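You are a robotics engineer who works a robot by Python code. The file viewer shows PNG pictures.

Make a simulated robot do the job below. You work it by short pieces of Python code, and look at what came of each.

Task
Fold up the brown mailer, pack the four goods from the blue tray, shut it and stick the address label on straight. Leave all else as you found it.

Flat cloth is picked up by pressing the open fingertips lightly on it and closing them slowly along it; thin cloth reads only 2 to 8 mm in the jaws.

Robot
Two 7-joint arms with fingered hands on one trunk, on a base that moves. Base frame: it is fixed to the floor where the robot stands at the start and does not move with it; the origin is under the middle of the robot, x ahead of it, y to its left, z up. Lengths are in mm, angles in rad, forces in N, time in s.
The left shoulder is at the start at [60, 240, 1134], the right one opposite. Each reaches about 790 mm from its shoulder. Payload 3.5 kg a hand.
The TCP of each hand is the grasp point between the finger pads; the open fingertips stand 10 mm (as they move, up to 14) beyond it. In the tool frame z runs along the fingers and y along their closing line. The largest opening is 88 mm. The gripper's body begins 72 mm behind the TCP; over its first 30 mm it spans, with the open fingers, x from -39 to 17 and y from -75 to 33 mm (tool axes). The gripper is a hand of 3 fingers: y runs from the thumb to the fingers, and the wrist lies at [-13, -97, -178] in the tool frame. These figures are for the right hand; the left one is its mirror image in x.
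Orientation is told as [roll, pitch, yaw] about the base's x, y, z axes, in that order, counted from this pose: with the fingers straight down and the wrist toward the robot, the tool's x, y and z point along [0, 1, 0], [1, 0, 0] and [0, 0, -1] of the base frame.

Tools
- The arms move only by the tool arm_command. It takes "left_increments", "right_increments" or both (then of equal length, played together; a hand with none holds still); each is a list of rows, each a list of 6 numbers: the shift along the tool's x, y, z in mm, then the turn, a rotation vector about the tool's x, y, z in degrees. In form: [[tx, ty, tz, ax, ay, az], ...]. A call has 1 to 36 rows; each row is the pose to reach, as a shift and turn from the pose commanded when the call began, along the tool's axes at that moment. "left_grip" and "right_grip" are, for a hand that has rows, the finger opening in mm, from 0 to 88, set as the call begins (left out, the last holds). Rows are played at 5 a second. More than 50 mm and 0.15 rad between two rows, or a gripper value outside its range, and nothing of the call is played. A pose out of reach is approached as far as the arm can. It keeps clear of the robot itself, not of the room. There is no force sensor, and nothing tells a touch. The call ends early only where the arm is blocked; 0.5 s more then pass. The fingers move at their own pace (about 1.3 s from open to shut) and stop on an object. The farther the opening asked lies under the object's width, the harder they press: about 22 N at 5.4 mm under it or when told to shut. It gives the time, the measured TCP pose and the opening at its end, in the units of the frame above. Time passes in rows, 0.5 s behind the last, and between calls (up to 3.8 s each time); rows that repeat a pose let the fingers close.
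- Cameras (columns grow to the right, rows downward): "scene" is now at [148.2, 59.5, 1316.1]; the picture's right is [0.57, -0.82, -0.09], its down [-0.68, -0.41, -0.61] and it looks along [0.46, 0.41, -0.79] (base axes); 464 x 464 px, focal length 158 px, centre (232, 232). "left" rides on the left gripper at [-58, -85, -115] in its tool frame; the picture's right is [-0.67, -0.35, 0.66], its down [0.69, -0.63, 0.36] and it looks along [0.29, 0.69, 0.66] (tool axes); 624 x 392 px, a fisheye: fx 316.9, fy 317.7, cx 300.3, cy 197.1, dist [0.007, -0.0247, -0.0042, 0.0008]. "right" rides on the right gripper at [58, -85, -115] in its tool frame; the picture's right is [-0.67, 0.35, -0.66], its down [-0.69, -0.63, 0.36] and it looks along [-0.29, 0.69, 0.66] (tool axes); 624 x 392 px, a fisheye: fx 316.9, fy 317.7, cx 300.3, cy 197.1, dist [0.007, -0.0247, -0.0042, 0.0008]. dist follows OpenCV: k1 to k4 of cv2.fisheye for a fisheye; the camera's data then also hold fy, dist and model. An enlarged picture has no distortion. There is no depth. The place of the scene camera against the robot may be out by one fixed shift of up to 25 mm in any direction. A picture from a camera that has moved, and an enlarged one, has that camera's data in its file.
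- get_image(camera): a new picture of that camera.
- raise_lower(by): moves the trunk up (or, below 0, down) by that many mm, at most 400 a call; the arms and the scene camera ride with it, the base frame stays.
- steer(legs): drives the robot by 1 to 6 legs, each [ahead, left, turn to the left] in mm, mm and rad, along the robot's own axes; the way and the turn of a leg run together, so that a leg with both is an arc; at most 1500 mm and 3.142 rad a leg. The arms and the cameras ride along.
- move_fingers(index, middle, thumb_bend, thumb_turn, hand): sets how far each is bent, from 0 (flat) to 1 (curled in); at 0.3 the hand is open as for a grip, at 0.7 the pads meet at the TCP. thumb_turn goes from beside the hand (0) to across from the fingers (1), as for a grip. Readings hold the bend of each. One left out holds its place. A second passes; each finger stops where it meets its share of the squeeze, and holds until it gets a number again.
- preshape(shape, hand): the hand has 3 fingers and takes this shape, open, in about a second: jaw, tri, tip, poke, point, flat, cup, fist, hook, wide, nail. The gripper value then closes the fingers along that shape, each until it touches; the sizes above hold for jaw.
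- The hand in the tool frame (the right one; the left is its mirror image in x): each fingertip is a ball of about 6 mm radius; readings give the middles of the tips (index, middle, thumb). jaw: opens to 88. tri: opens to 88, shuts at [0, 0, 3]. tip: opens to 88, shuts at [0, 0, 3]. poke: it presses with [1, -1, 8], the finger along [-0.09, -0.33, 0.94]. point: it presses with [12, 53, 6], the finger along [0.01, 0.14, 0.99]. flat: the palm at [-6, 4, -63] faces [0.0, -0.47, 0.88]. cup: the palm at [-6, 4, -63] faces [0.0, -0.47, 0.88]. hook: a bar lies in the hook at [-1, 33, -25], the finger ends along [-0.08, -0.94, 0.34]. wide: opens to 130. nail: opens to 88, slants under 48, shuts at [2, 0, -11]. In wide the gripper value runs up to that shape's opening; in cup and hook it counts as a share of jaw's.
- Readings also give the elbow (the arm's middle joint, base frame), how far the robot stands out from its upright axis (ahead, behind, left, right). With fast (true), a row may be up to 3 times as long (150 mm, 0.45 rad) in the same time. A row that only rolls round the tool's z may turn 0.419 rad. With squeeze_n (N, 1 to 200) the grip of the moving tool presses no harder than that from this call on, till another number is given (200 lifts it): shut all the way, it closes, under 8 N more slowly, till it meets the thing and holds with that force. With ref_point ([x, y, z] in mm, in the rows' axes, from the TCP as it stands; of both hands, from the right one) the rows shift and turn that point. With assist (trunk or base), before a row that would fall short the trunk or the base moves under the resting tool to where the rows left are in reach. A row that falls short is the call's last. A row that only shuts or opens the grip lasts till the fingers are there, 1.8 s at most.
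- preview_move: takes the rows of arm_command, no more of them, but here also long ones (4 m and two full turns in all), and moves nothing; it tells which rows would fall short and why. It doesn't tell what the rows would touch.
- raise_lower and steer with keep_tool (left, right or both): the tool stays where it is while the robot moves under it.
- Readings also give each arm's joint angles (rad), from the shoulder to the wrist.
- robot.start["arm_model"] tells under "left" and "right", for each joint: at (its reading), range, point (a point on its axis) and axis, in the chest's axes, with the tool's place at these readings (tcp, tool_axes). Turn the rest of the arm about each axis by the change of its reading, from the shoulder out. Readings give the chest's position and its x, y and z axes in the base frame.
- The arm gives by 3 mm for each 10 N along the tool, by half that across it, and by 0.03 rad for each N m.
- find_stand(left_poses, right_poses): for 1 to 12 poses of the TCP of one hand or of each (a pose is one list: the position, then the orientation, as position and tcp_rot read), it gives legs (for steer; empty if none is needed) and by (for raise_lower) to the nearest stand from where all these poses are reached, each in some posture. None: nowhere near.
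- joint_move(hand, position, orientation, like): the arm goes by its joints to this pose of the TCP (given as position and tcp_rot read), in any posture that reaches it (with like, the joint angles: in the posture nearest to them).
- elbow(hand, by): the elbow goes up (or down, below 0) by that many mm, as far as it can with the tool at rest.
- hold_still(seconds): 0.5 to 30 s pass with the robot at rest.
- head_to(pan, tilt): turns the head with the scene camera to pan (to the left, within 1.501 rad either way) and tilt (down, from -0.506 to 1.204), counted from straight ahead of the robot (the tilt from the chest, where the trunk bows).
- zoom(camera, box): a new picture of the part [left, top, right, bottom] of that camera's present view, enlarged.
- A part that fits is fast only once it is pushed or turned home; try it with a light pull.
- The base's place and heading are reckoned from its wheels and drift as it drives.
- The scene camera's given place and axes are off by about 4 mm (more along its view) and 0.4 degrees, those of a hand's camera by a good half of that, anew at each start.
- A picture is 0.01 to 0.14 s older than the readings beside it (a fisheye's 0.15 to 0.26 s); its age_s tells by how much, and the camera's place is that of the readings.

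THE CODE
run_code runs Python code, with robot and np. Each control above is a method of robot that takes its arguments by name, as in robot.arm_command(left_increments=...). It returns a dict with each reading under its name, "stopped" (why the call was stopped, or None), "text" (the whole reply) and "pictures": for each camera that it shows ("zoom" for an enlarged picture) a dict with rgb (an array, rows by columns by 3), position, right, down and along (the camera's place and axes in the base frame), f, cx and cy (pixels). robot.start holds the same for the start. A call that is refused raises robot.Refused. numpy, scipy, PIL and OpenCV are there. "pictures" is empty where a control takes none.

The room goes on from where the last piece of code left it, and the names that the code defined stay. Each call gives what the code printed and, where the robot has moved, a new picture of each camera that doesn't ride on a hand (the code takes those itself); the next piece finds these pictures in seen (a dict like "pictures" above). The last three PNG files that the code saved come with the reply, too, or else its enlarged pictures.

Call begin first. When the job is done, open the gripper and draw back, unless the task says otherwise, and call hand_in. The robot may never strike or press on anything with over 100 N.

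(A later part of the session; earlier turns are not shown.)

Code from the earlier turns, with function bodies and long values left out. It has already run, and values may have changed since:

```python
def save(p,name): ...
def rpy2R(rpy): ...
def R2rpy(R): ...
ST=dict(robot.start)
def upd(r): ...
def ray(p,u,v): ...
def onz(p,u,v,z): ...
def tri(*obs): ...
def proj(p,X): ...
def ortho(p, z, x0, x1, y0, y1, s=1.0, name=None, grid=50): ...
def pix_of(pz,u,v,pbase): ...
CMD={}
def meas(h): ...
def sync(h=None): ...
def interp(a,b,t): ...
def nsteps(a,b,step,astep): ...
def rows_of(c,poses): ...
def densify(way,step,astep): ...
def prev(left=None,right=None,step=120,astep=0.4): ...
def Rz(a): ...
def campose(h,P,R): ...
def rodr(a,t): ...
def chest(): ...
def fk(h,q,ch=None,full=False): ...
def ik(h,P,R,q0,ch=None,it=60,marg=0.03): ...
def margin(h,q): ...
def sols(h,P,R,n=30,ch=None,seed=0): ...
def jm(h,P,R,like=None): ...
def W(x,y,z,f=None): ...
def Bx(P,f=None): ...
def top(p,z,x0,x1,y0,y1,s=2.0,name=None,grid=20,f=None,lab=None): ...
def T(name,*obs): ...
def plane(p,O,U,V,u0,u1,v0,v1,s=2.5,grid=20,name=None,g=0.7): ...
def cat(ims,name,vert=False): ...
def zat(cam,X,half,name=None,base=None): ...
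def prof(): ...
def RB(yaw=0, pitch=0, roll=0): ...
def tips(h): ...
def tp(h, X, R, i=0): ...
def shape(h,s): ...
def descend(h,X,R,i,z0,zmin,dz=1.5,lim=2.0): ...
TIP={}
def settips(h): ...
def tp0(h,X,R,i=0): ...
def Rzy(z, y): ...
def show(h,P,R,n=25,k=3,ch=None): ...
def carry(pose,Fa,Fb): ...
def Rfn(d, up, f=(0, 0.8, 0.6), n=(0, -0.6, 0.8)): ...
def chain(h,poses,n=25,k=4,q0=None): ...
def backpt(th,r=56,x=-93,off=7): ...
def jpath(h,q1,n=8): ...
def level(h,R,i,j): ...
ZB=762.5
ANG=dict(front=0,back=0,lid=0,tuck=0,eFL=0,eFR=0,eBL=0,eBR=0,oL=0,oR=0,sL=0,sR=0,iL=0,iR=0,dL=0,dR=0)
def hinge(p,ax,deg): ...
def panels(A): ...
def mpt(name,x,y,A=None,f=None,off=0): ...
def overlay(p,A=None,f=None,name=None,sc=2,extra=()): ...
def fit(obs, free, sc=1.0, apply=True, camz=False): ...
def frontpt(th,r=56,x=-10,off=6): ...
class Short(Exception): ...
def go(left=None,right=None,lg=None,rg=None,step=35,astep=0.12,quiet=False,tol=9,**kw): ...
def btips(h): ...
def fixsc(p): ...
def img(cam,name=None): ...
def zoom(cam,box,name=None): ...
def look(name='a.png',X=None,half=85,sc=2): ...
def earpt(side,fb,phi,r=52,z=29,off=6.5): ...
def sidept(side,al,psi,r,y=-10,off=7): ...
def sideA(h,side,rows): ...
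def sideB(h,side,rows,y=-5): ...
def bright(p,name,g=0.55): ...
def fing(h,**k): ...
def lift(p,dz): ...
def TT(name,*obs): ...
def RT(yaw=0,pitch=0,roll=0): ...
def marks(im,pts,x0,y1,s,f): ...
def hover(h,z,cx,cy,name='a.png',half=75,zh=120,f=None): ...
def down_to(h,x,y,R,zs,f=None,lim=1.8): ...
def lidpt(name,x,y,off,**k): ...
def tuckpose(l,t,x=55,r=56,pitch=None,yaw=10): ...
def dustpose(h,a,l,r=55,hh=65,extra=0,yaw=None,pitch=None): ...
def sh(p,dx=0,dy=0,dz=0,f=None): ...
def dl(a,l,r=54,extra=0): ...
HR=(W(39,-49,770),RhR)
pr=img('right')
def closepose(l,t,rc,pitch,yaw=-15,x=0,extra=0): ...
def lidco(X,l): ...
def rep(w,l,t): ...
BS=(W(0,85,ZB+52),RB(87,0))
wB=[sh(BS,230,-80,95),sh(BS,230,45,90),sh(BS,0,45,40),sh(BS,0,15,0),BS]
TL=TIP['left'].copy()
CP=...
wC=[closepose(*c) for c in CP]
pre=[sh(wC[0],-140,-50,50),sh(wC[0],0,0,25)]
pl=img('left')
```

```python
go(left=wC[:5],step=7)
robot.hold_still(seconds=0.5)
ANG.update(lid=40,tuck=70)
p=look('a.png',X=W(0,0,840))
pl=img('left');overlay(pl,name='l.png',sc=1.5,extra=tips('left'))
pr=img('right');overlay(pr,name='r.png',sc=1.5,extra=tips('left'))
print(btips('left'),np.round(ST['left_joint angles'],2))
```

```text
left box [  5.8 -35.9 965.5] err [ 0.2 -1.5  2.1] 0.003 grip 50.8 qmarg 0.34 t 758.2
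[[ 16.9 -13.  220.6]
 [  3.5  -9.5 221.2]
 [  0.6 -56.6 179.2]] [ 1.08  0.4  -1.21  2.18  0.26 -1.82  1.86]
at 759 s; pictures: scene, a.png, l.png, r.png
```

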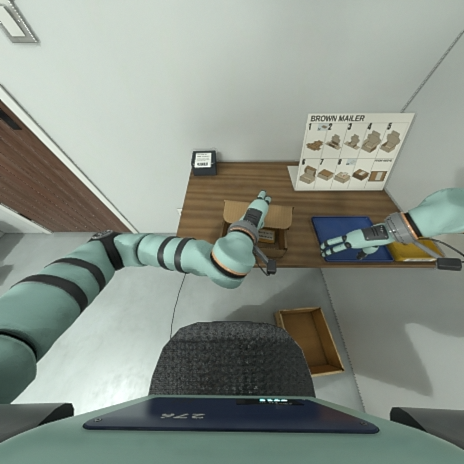

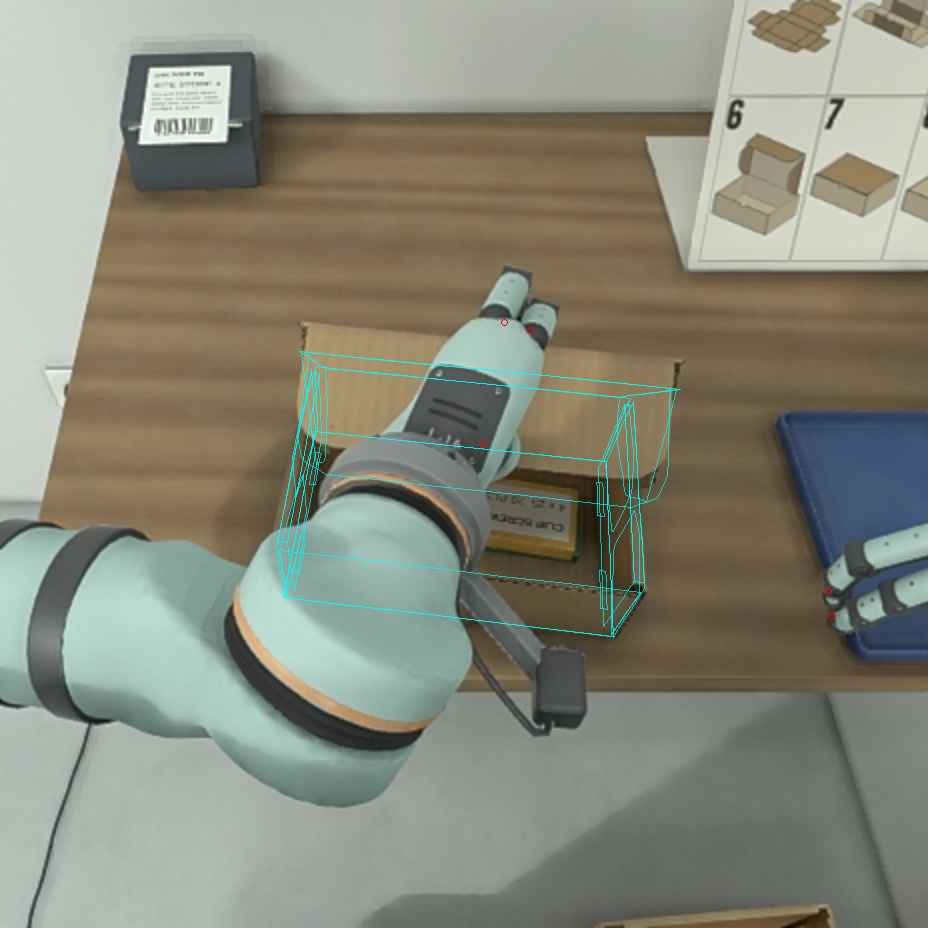

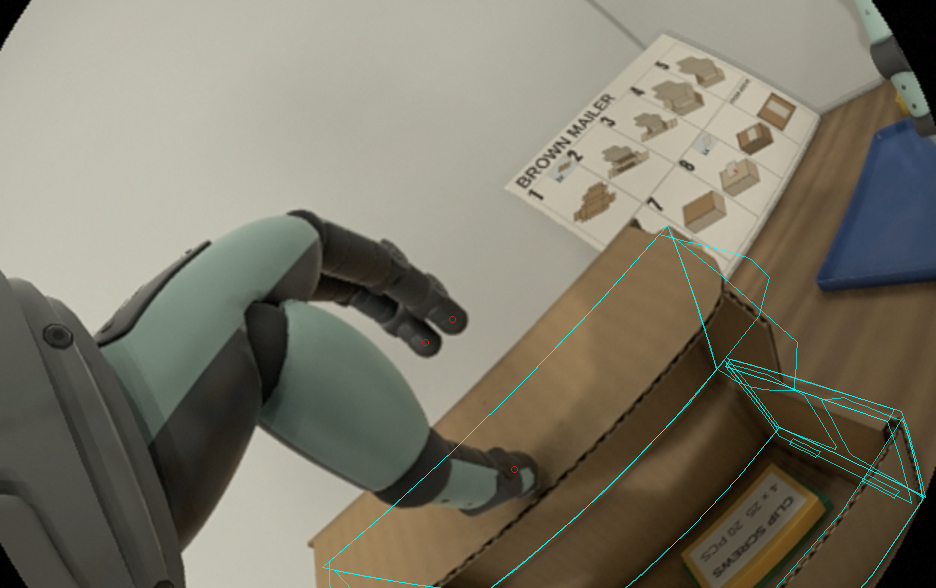

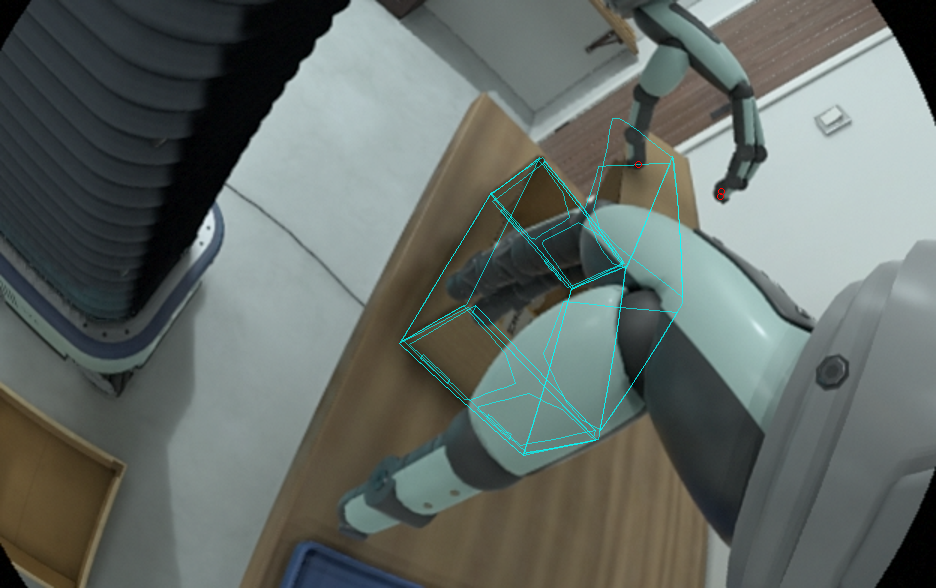

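```python
ANG.update(lid=33,tuck=72)
obs=[(p,'base',113,-72.5,614,637),(p,'front',111,-145,646,592),(p,'lid',98,285.5,675,363),(p,'lid',-98,285.5,309,325),(p,'tuck',80,354,635,481)]
fit(obs,['lid','tuck'],sc=2)
overlay(p,name='a.png',extra=list(tips('left')));overlay(pl,name='l.png',sc=1.5,extra=tips('left'));overlay(pr,name='r.png',sc=1.5,extra=tips('left'))
def tuckco(X):
    M=panels(ANG)['tuck'][0];b=Bx(X);v=np.linalg.inv(M)@np.array([b[0],b[1],b[2]-ZB,1]);return np.array([v[0],v[1]-285.5,v[2]]).round(1)
print(tuckco(tips('left')[2]))
```

```text
{'lid': np.float64(34.2), 'tuck': np.float64(76.0)} F in TF [307.9 114. ] -7.59 rms 1.05 
[ 0.6 59.9 -5.6]
at 759 s; pictures: a.png, l.png, r.png
```

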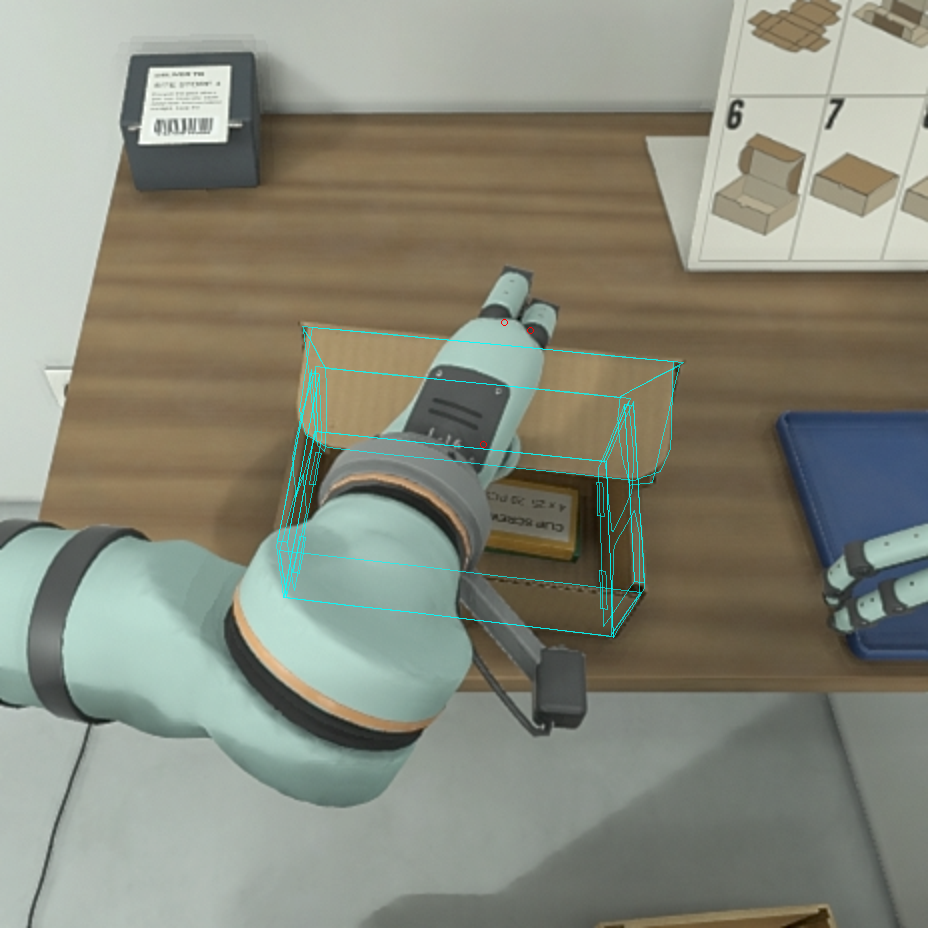

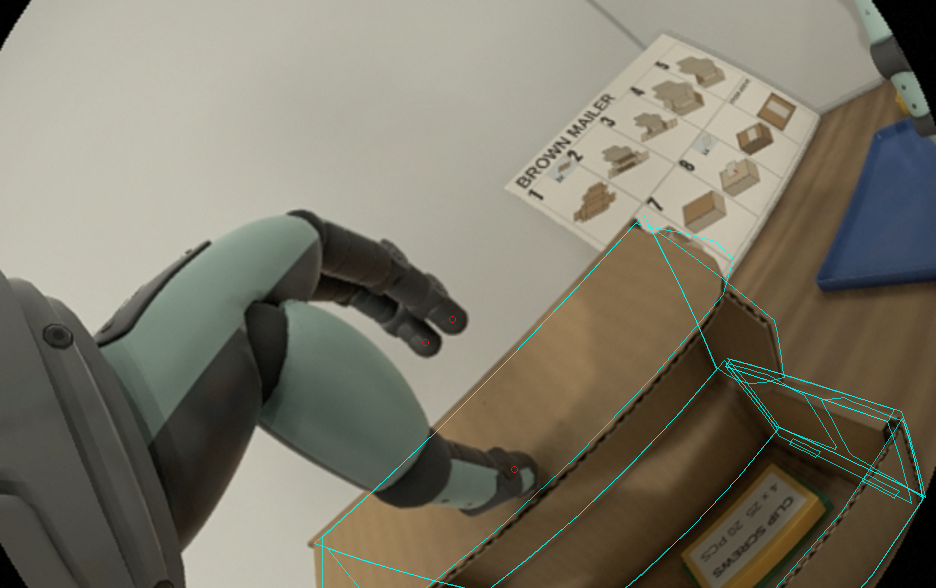

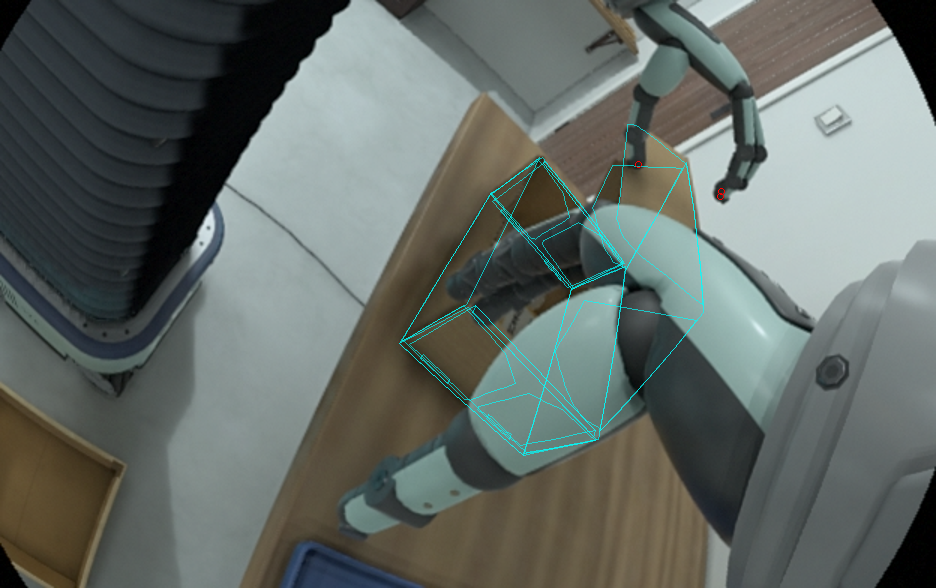

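```python
BS=(W(0,88,ZB+54),RB(87,0))
wB=[sh(BS,230,-80,95),sh(BS,230,45,90),sh(BS,0,45,40),sh(BS,0,15,0),BS]
go(right=wB[:3],step=30)
go(right=wB[3],step=12)
robot.hold_still(seconds=0.5)
p=look('a.png',X=W(0,20,840))
pl=img('left');overlay(pl,name='l.png',sc=1.5,extra=tips('left'))
pr=img('right');overlay(pr,name='r.png',sc=1.5,extra=tips('right'))
print(btips('right'))
```

```text
right box [ -2.2 132.2 855.6] err [-2.2 -0.8 -0.9] 0.004 grip 79.1 qmarg 0.85 t 762.7
right box [  0.5 103.2 816.5] err [0.5 0.2 0. ] 0.002 grip 79.1 qmarg 0.83 t 764.1
[[-45.6 100.6  51.3]
 [-44.5 115.1  51.1]
 [ 46.6 101.6  52.3]]
at 765 s; pictures: scene, a.png, l.png, r.png
```

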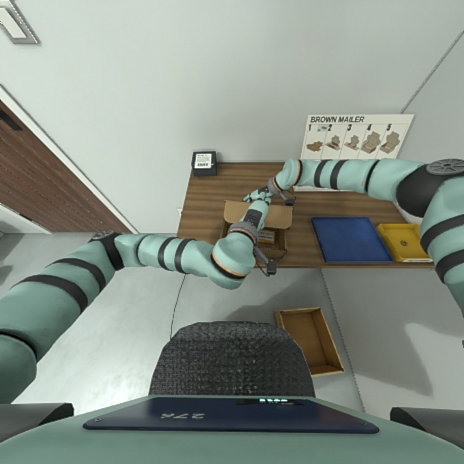

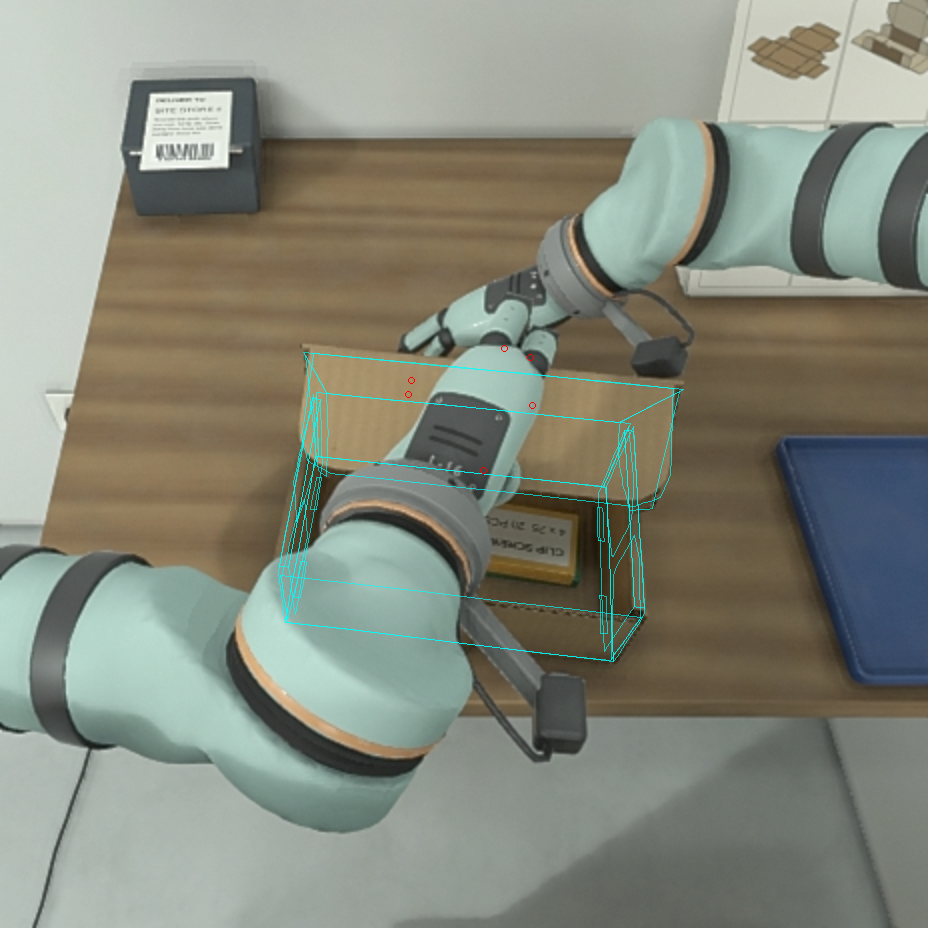

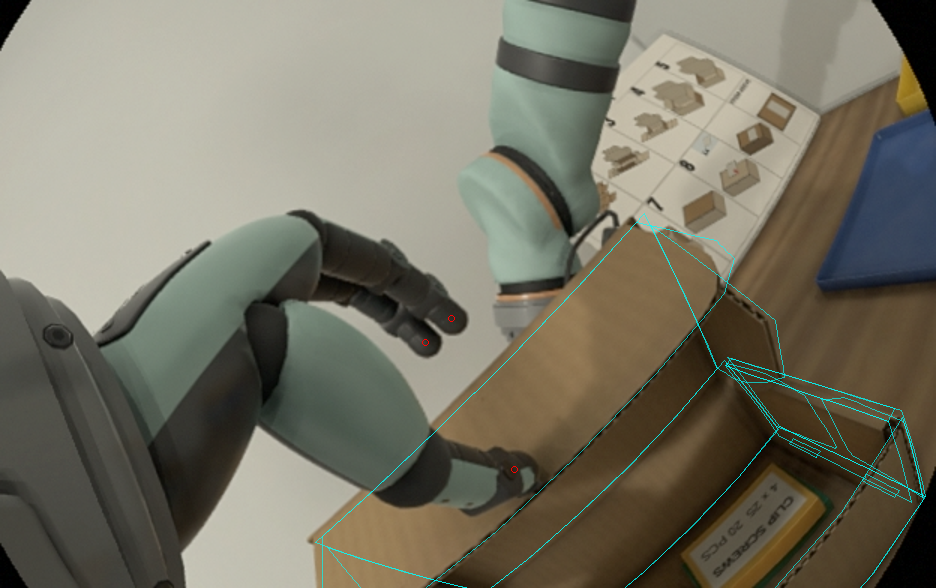

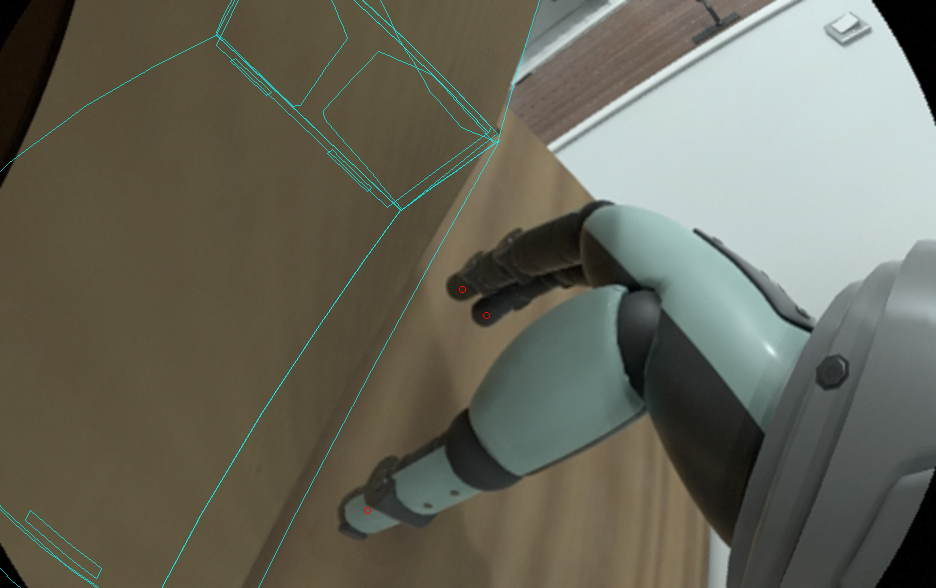

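```python
def cp2(*a,**k): return sh(closepose(*a,**k),0,1,-1.5)
go(left=[cp2(37,77,57,40),cp2(42,78,53,38)],step=6)
go(right=sh(BS,0,1,0),step=6)
go(left=[cp2(46,78,46,34),cp2(51,78,40,30)],step=6)
robot.hold_still(seconds=0.5)
ANG.update(lid=50,tuck=79)
p=look('a.png',X=W(0,20,840))
pl=img('left');overlay(pl,name='l.png',sc=1.5,extra=tips('left'))
pr=img('right');overlay(pr,name='r.png',sc=1.5,extra=tips('right'))
print(btips('left'),btips('right'))
```

```text
left box [  7.2 -40.5 948.2] err [1.2 0.6 2.3] 0.002 grip 50.8 qmarg 0.35 t 766.1
right box [ -0.   88.7 817. ] err [-0.  -0.3  0.5] 0.002 grip 79.1 qmarg 0.78 t 767.2
left box [  7.2 -42.4 931.2] err [ 0.5 -2.1  3.9] 0.009 grip 44.9 qmarg 0.38 t 768.5
[[ 18.6 -19.2 179.8]
 [  5.2 -13.5 181.2]
 [  1.3 -64.7 152.3]] [[-46.   85.7  51.8]
 [-44.9 100.3  51.6]
 [ 46.2  86.8  52.8]]
at 769 s; pictures: scene, a.png, l.png, r.png
```

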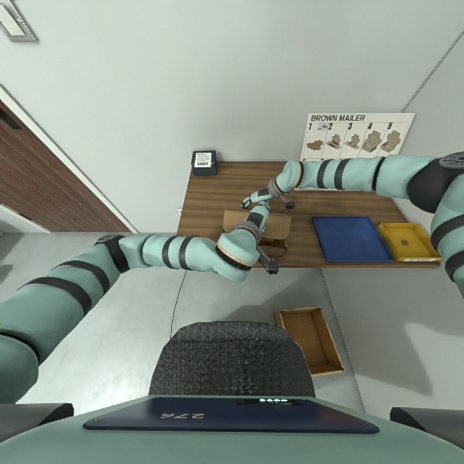

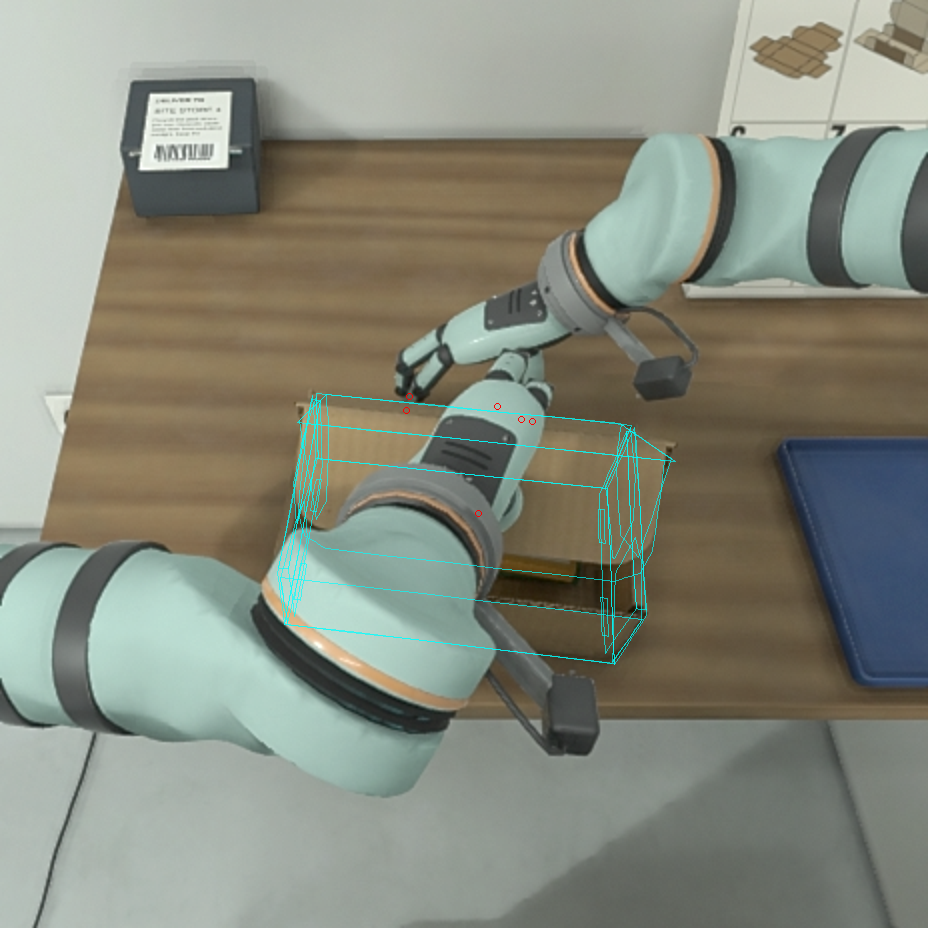

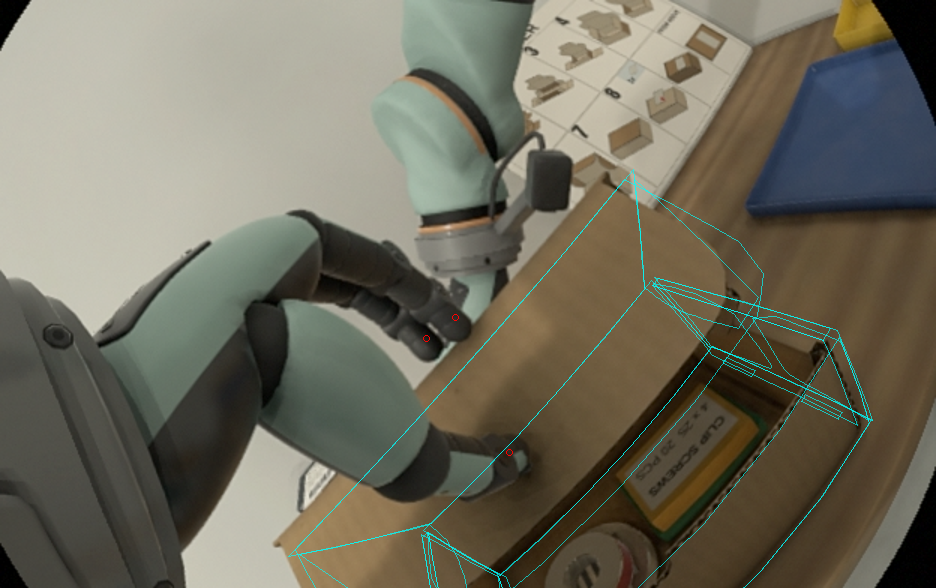

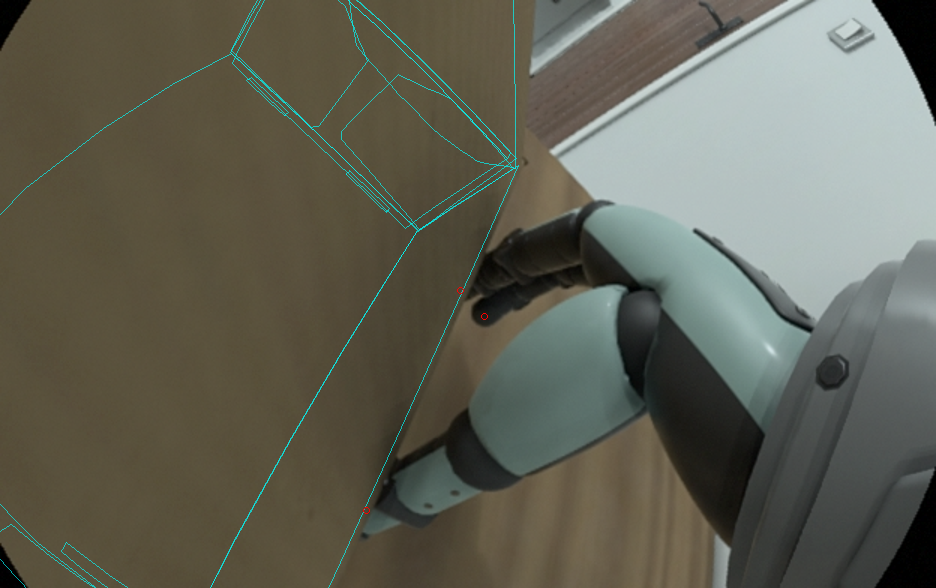

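```python
obs=[(p,'base',113,-72.5,614,659),(p,'front',111,-145,644,612),(p,'lid',98,285.5,667,445),(p,'lid',-98,285.5,304,406),(p,'tuck',80,354,620,567)]
obs2=[(pl,'lid',98,285.5,607*2/1.5,181*2/1.5),(pl,'lid',-98,285.5,283*2/1.5,543*2/1.5),(pl,'base',113,-72.5,866*2/1.5,417*2/1.5)]
fit(obs+obs2,['x','y','a','lid','tuck'],sc=2)
overlay(p,name='a.png',extra=list(tips('left')));overlay(pl,name='l.png',sc=1.5,extra=tips('left'));overlay(pr,name='r.png',sc=1.5,extra=tips('right'))
print(tuckco(tips('left')[2]),[lidco(x,ANG['lid']).round(1) for x in tips('left')[:2]],btips('right'))
print([(k,ST[k]) for k in ST if k.startswith('left')])
```

```text
{'lid': np.float64(47.8), 'tuck': np.float64(72.0)} F in TF [305.8 116.2] -6.51 rms 1.53 
[ 2.4 47.  -2.6] [array([ 20.6, 289.8,  -7.4]), array([  7.2, 286.5, -12.7])] [[-42.   84.6  51.8]
 [-40.7  99.1  51.6]
 [ 50.2  83.9  52.8]]
[('left_position', [709.6, 160.5, 931.2]), ('left_tcp_rot', [-0.004, -0.532, 1.428]), ('left_grip_width', 44.9), ('left_shape', 'jaw'), ('left_bend', [0.51, 0.49, 0.5, 1.0]), ('left_fingertips', [[-5.2, 27.4, 3.3], [9.3, 30.0, 3.1], [0.0, -28.2, 2.4]]), ('left_joint angles', [1.054, 0.367, -1.159, 2.135, 0.476, -1.868, 1.817]), ('left_elbow', [394.6, -44.3, 962.6]), ("left joints allow a turn about the tool's z of", [2.094, -0.873]), ('left hand out of reach, approached as far as the arm can', 'row 7 (row 7: joint 4 at its end (1 is at the shoulder); short by 9.0 mm and 0.105 rad)')]
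at 769 s; pictures: a.png, l.png, r.png
```

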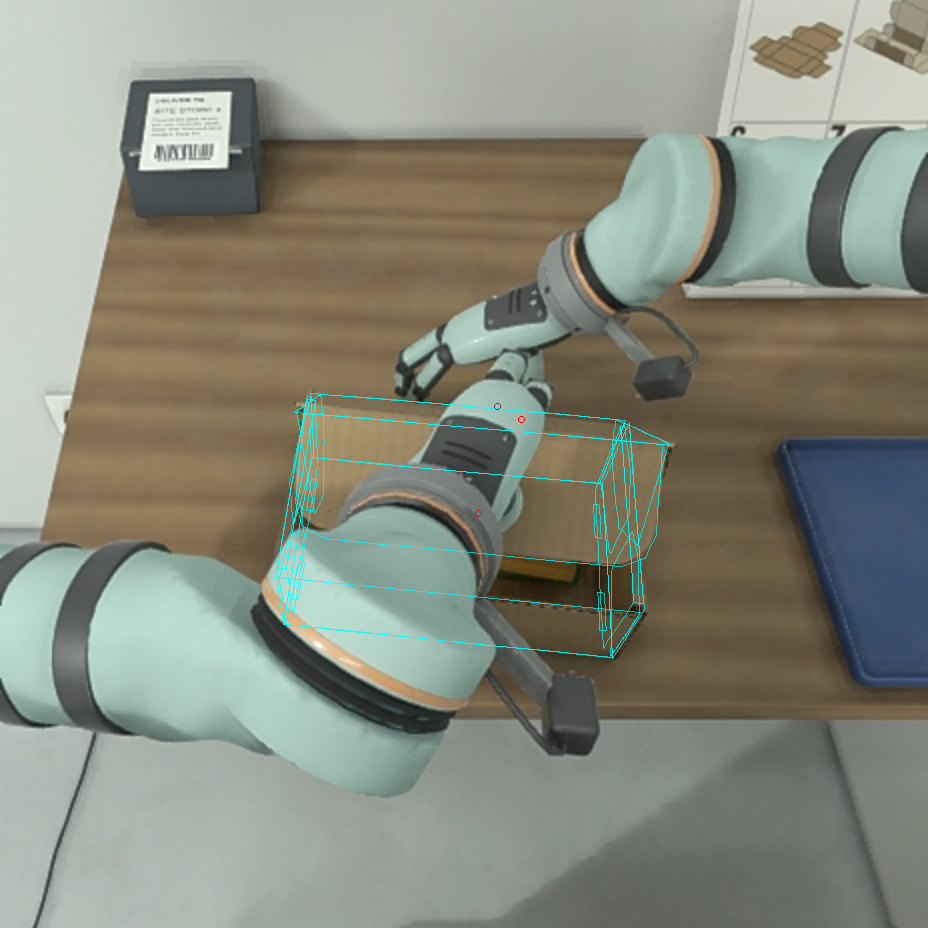

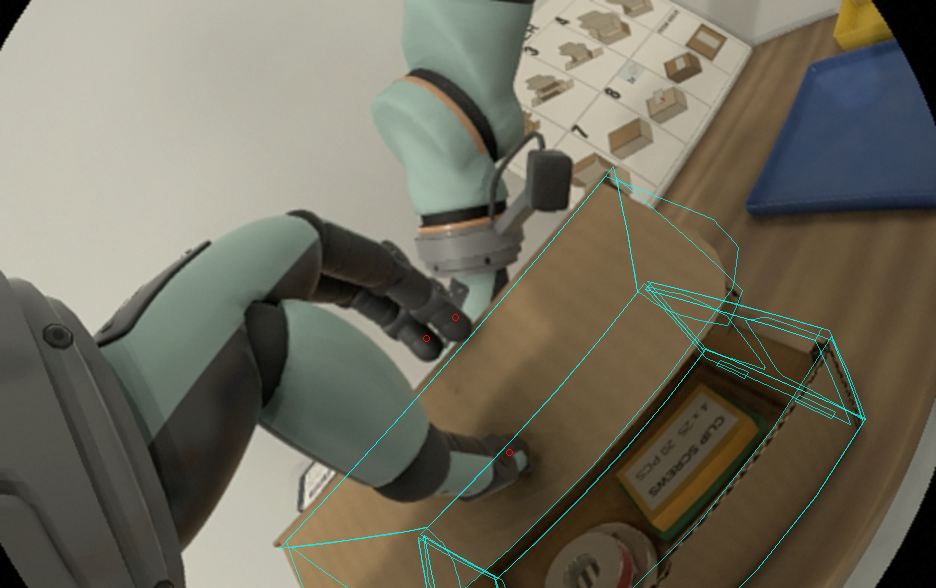

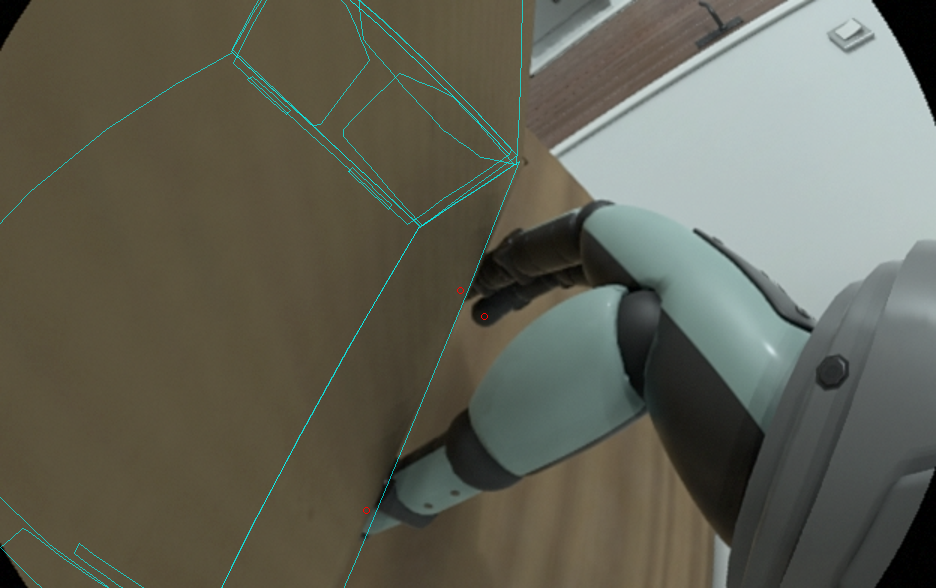

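```python
from scipy.optimize import brentq
ANG['tuck']=78
TL=np.array([[-4.9,32.5,3.6],[9.0,32.7,3.2],[0.1,-32.0,3.0]])
def two(l,t,rc,g=0,yaw=-12):
    def f(pi):
        w=closepose(l,t,rc,pi,yaw=yaw);T=w[0]+TL@w[1].T
        return min(-lidco(x,l)[2]-7.5 for x in T[:2])-g
    pi=brentq(f,-25,70);w=closepose(l,t,rc,pi,yaw=yaw)
    return w,pi
S2=[(50,79,43),(53,85,42),(56,92,41),(58,98,41),(59.5,103,41),(63,104,41),(67,103,41),(71,101,41)]
w2=[]
for s in S2:
    w,pi=two(*s);w2.append(w);print(round(pi,1),end=' ');rep(w,s[0],s[1])
a0=closepose(48,78,45,30)
o=chain('left',[CMD['left'],a0]+w2,q0=ST['left_joint angles'])
print(Bx(CMD['left'][0]),Bx(a0[0]))
```

```text
8.7 50 79 thumb [ -0.  -66.6 148. ] fingers in lid co (dist from corner, gap) [(np.float64(23.5), np.float64(-0.0)), (np.float64(25.4), np.float64(2.4))] tuck tip [-82.6 126.8]
12.2 53 85 thumb [ -0.  -67.1 137.3] fingers in lid co (dist from corner, gap) [(np.float64(27.5), np.float64(0.0)), (np.float64(29.5), np.float64(2.2))] tuck tip [-80.4 113.1]
15.1 56 92 thumb [  0.  -66.3 126.7] fingers in lid co (dist from corner, gap) [(np.float64(32.5), np.float64(-0.0)), (np.float64(34.7), np.float64(2.1))] tuck tip [-75.7  99.8]
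17.6 58 98 thumb [  0.  -64.7 118.9] fingers in lid co (dist from corner, gap) [(np.float64(36.4), np.float64(0.0)), (np.float64(38.6), np.float64(2.0))] tuck tip [-70.3  90.9]
19.0 59.5 103 thumb [ -0.  -62.8 113.2] fingers in lid co (dist from corner, gap) [(np.float64(40.1), np.float64(0.0)), (np.float64(42.4), np.float64(2.0))] tuck tip [-65.2  84.8]
22.2 63 104 thumb [  0.  -64.3 104.4] fingers in lid co (dist from corner, gap) [(np.float64(41.0), np.float64(0.0)), (np.float64(43.4), np.float64(1.8))] tuck tip [-64.5  75.9]
26.0 67 103 thumb [  0.  -66.9  94.8] fingers in lid co (dist from corner, gap) [(np.float64(40.4), np.float64(-0.0)), (np.float64(42.8), np.float64(1.6))] tuck tip [-65.5  66.3]
29.9 71 101 thumb [  0.  -69.4  85.3] fingers in lid co (dist from corner, gap) [(np.float64(39.1), np.float64(-0.0)), (np.float64(41.6), np.float64(1.5))] tuck tip [-67.1  56.9]
   0.39 [ 1.058  0.383 -1.167  2.119  0.47  -1.829  1.812] [ 0.968  0.353 -1.272  2.007  0.288 -1.776  1.89 ] [-332. -205.  968.]
[  8.232 -42.371 927.305] [  6.881 -40.541 933.573]
at 769 s; pictures: none, as the robot has not moved
```

```python
cor=lambda w: sh(w,0,1,-1.5)
go(left=[cor(a0)]*3,lg=54,step=5)
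print(btips('left'))
go(left=[cor(closepose(49,78.5,44,20)),cor(w2[0])],step=6,astep=0.05)
robot.hold_still(seconds=0.5)
ANG.update(lid=50,tuck=79)
p=look('a.png',X=W(0,20,840))
pl=img('left');overlay(pl,name='l.png',sc=1.5,extra=tips('left'))
pr=img('right');overlay(pr,name='r.png',sc=1.5,extra=tips('right'))
print(btips('left'),btips('right'),ST['left_fingertips'])
print(tuckco(tips('left')[2]),[lidco(x,ANG['lid']).round(1) for x in tips('left')[:2]])
```

```text
left box [  7.3 -40.7 932.9] err [ 0.4 -1.1  0.8] 0.004 grip 55.1 qmarg 0.38 t 770.2
[[ 19.9 -12.3 183.3]
 [  6.   -8.5 184. ]
 [ -0.3 -69.2 151. ]]
left box [  7.8 -36.7 918.4] err [ 1.2 -1.6  1.6] 0.006 grip 53.8 qmarg 0.56 t 772.5
[[ 19.4  -5.2 158. ]
 [  5.7  -1.9 157.4]
 [  0.4 -70.5 148.5]] [[-39.1  84.9  50.1]
 [-40.7  99.3  51.5]
 [ 47.9  83.8  52.4]] [[-4.6, 33.2, 3.0], [9.5, 33.4, 3.6], [0.0, -35.3, 2.0]]
[  0.4  45.8 -10.3] [array([ 19.4, 262.6,  -8.1]), array([  5.7, 259.8,  -9.9])]
at 773 s; pictures: scene, a.png, l.png, r.png
```

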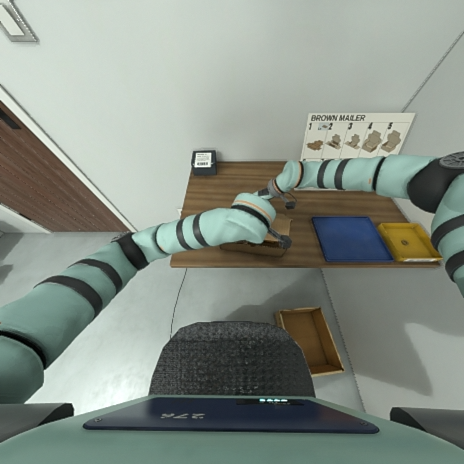

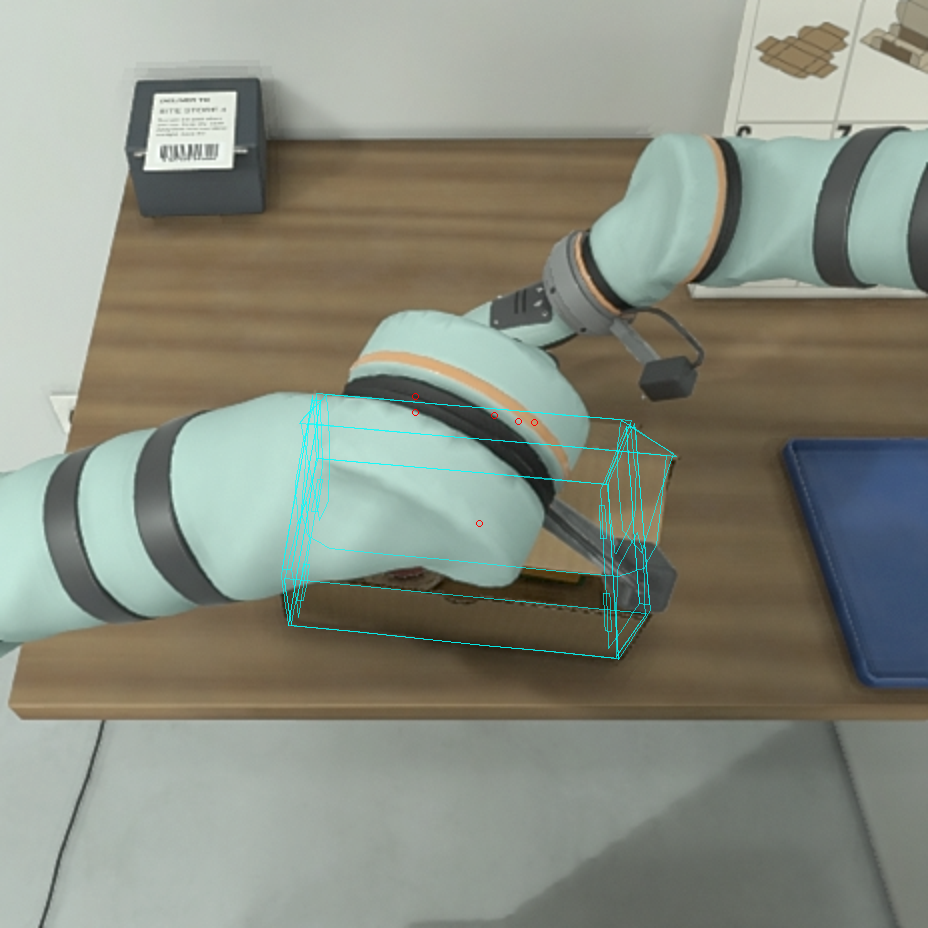

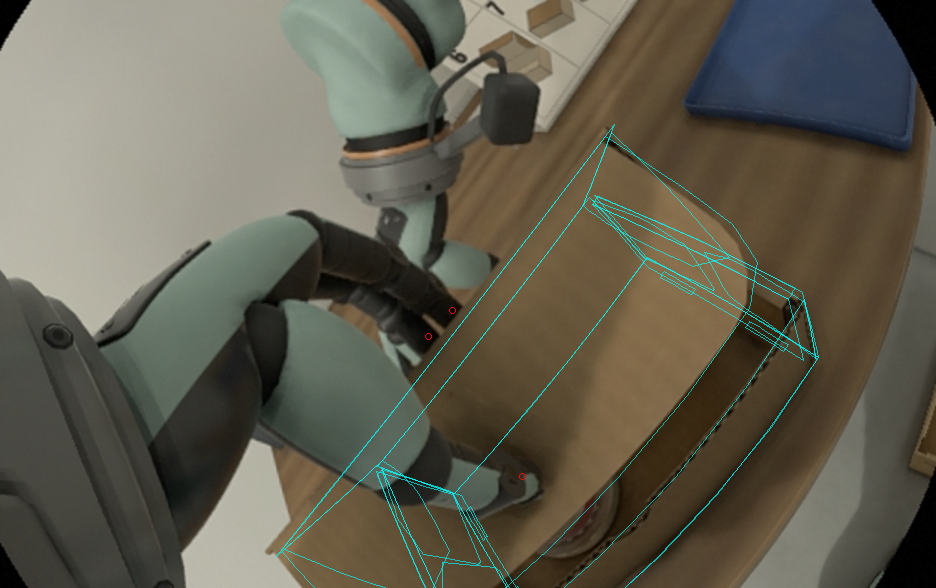

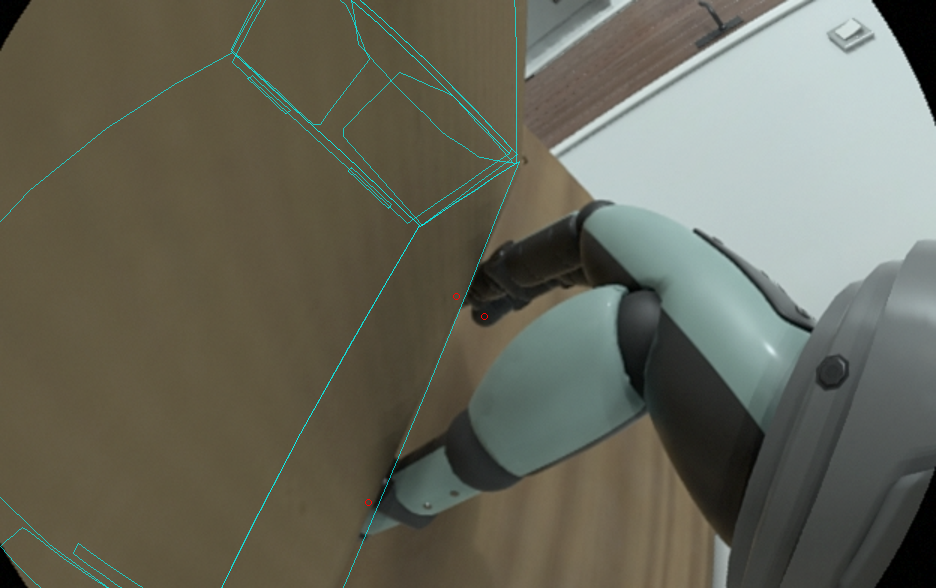

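```python
TL=np.array([[-4.6,33.2,3.0],[9.5,33.4,3.6],[0.0,-35.0,2.0]])
w2=[two(*s)[0] for s in S2]
go(left=[cor(w) for w in w2[1:5]],step=4,astep=0.04)
robot.hold_still(seconds=0.5)
ANG.update(lid=59.5,tuck=103)
p=look('a.png',X=W(0,20,840))
pl=img('left');overlay(pl,name='l.png',sc=1.5,extra=tips('left'))
pr=img('right');overlay(pr,name='r.png',sc=1.5,extra=tips('right'))
print(btips('left'),btips('right'),ST['left_fingertips'])
print(tuckco(tips('left')[2]),[lidco(x,ANG['lid']).round(1) for x in tips('left')[:2]])
```

```text
left box [  7.  -30.4 886.3] err [ 0.1 -1.1  0.8] 0.01 grip 48.4 qmarg 0.56 t 775.5
[[ 17.2  -4.8 128. ]
 [  3.9  -1.2 127.5]
 [  1.7 -61.6 111.9]] [[-41.4  84.6  51.4]
 [-40.6  99.5  51.5]
 [ 50.2  83.4  51.8]] [[-4.8, 27.3, 3.1], [8.9, 28.0, 3.7], [-1.0, -33.6, 3.2]]
[ 1.7 41.8 -5.9] [array([ 17.2, 243. ,  -2.3]), array([  3.9, 239.7,  -3.9])]
at 776 s; pictures: scene, a.png, l.png, r.png
```

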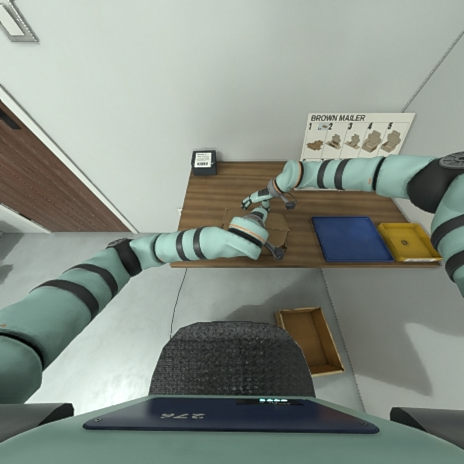

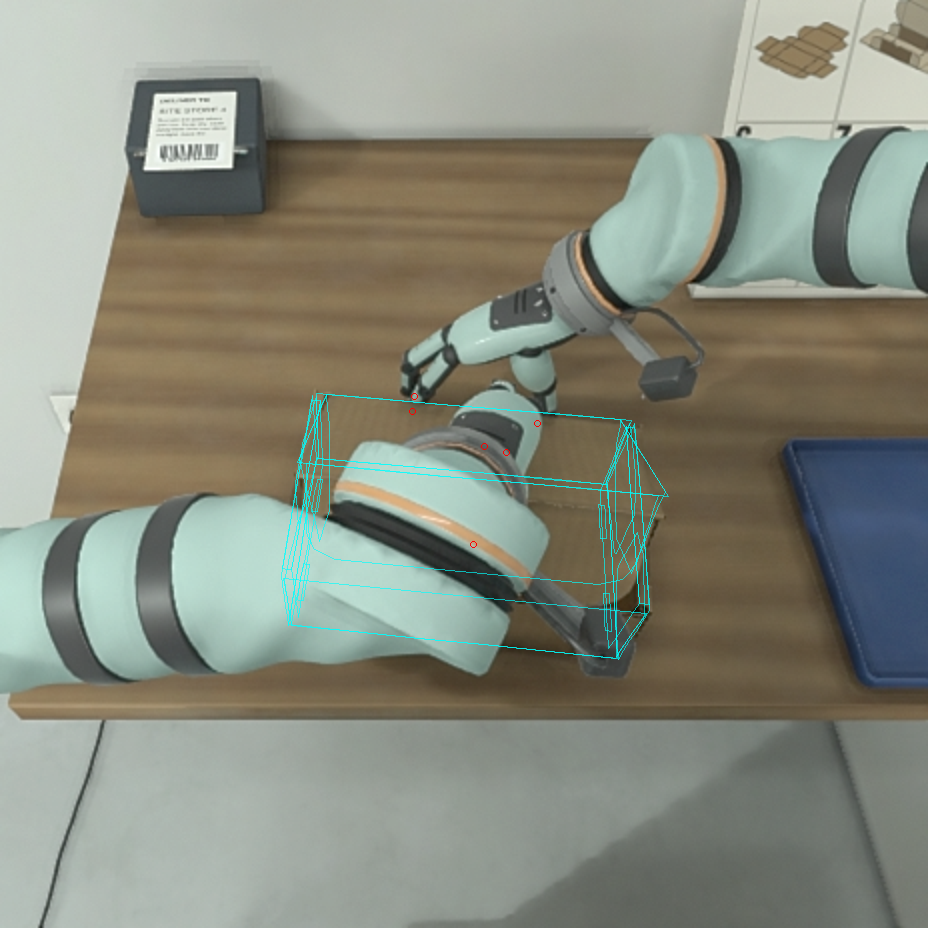

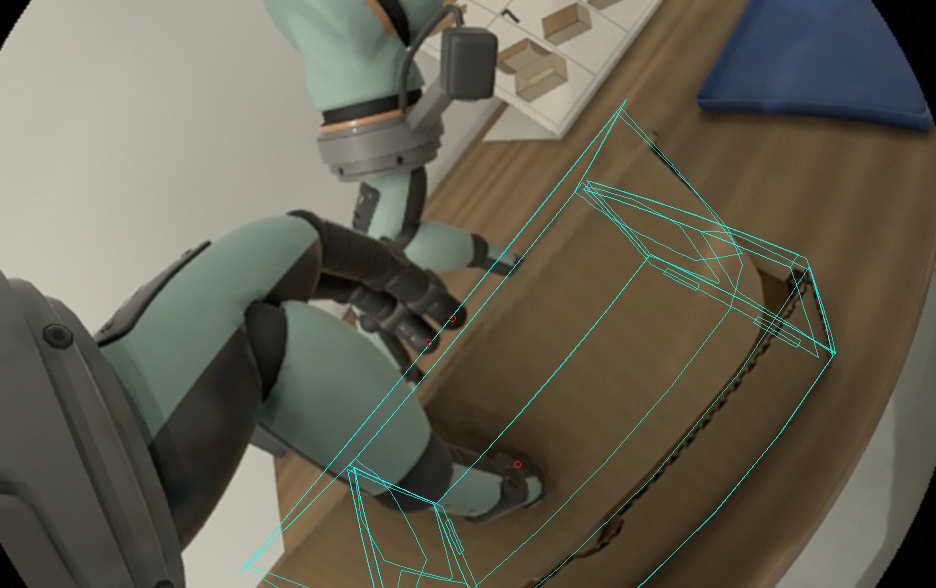

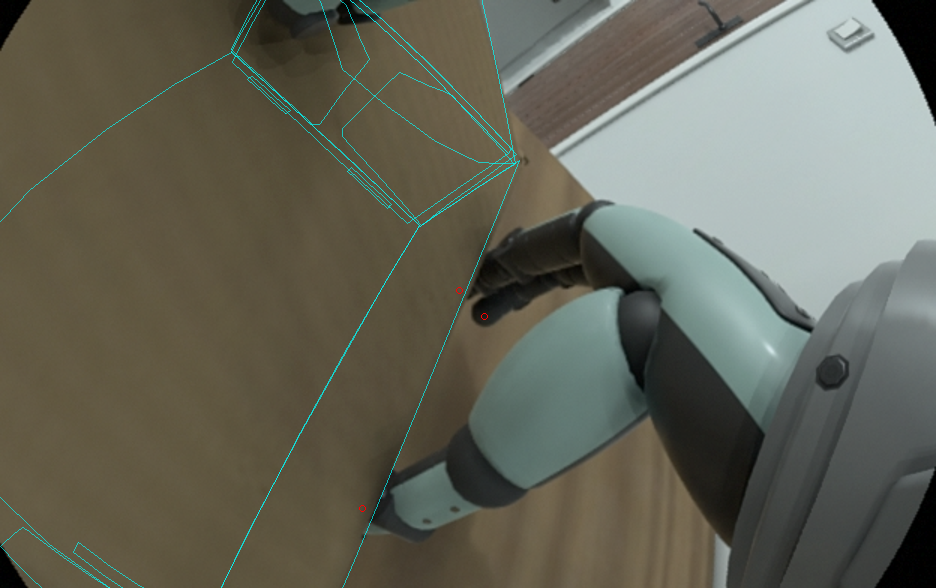

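```python
z1=zoom('left',[440,150,580,290],'z1.png')
z2=zoom('left',[330,270,450,390],'z2.png')
z3=zat('scene',W(80,-70,835),22,'z3.png')
obs=[(p,'lid',98,285.5,657,517),(pl,'lid',98,285.5,650*2/1.5,142*2/1.5),(p,'lid',-98,285.5,302,479)]
fit(obs,['lid'],sc=2)
for t in (90,93,96,99):
    ANG['tuck']=t;print(t,tuckco(tips('left')[2]),(Bx(mpt('tuck',0,354))-[0,0,ZB]).round(1))
```

```text
{'lid': np.float64(64.6)} F in TF [305.8 116.2] -6.51 rms 1.56 
90 [ 1.7 29.8  0.4] [ -0.  -80.1  77.9]
93 [ 1.7 29.8 -1.1] [  0.  -76.9  76.3]
96 [ 1.7 29.7 -2.7] [  0.  -73.6  74.9]
99 [ 1.7 29.5 -4.2] [  0.  -70.2  73.7]
at 776 s; pictures: z1.png, z2.png, z3.png
```

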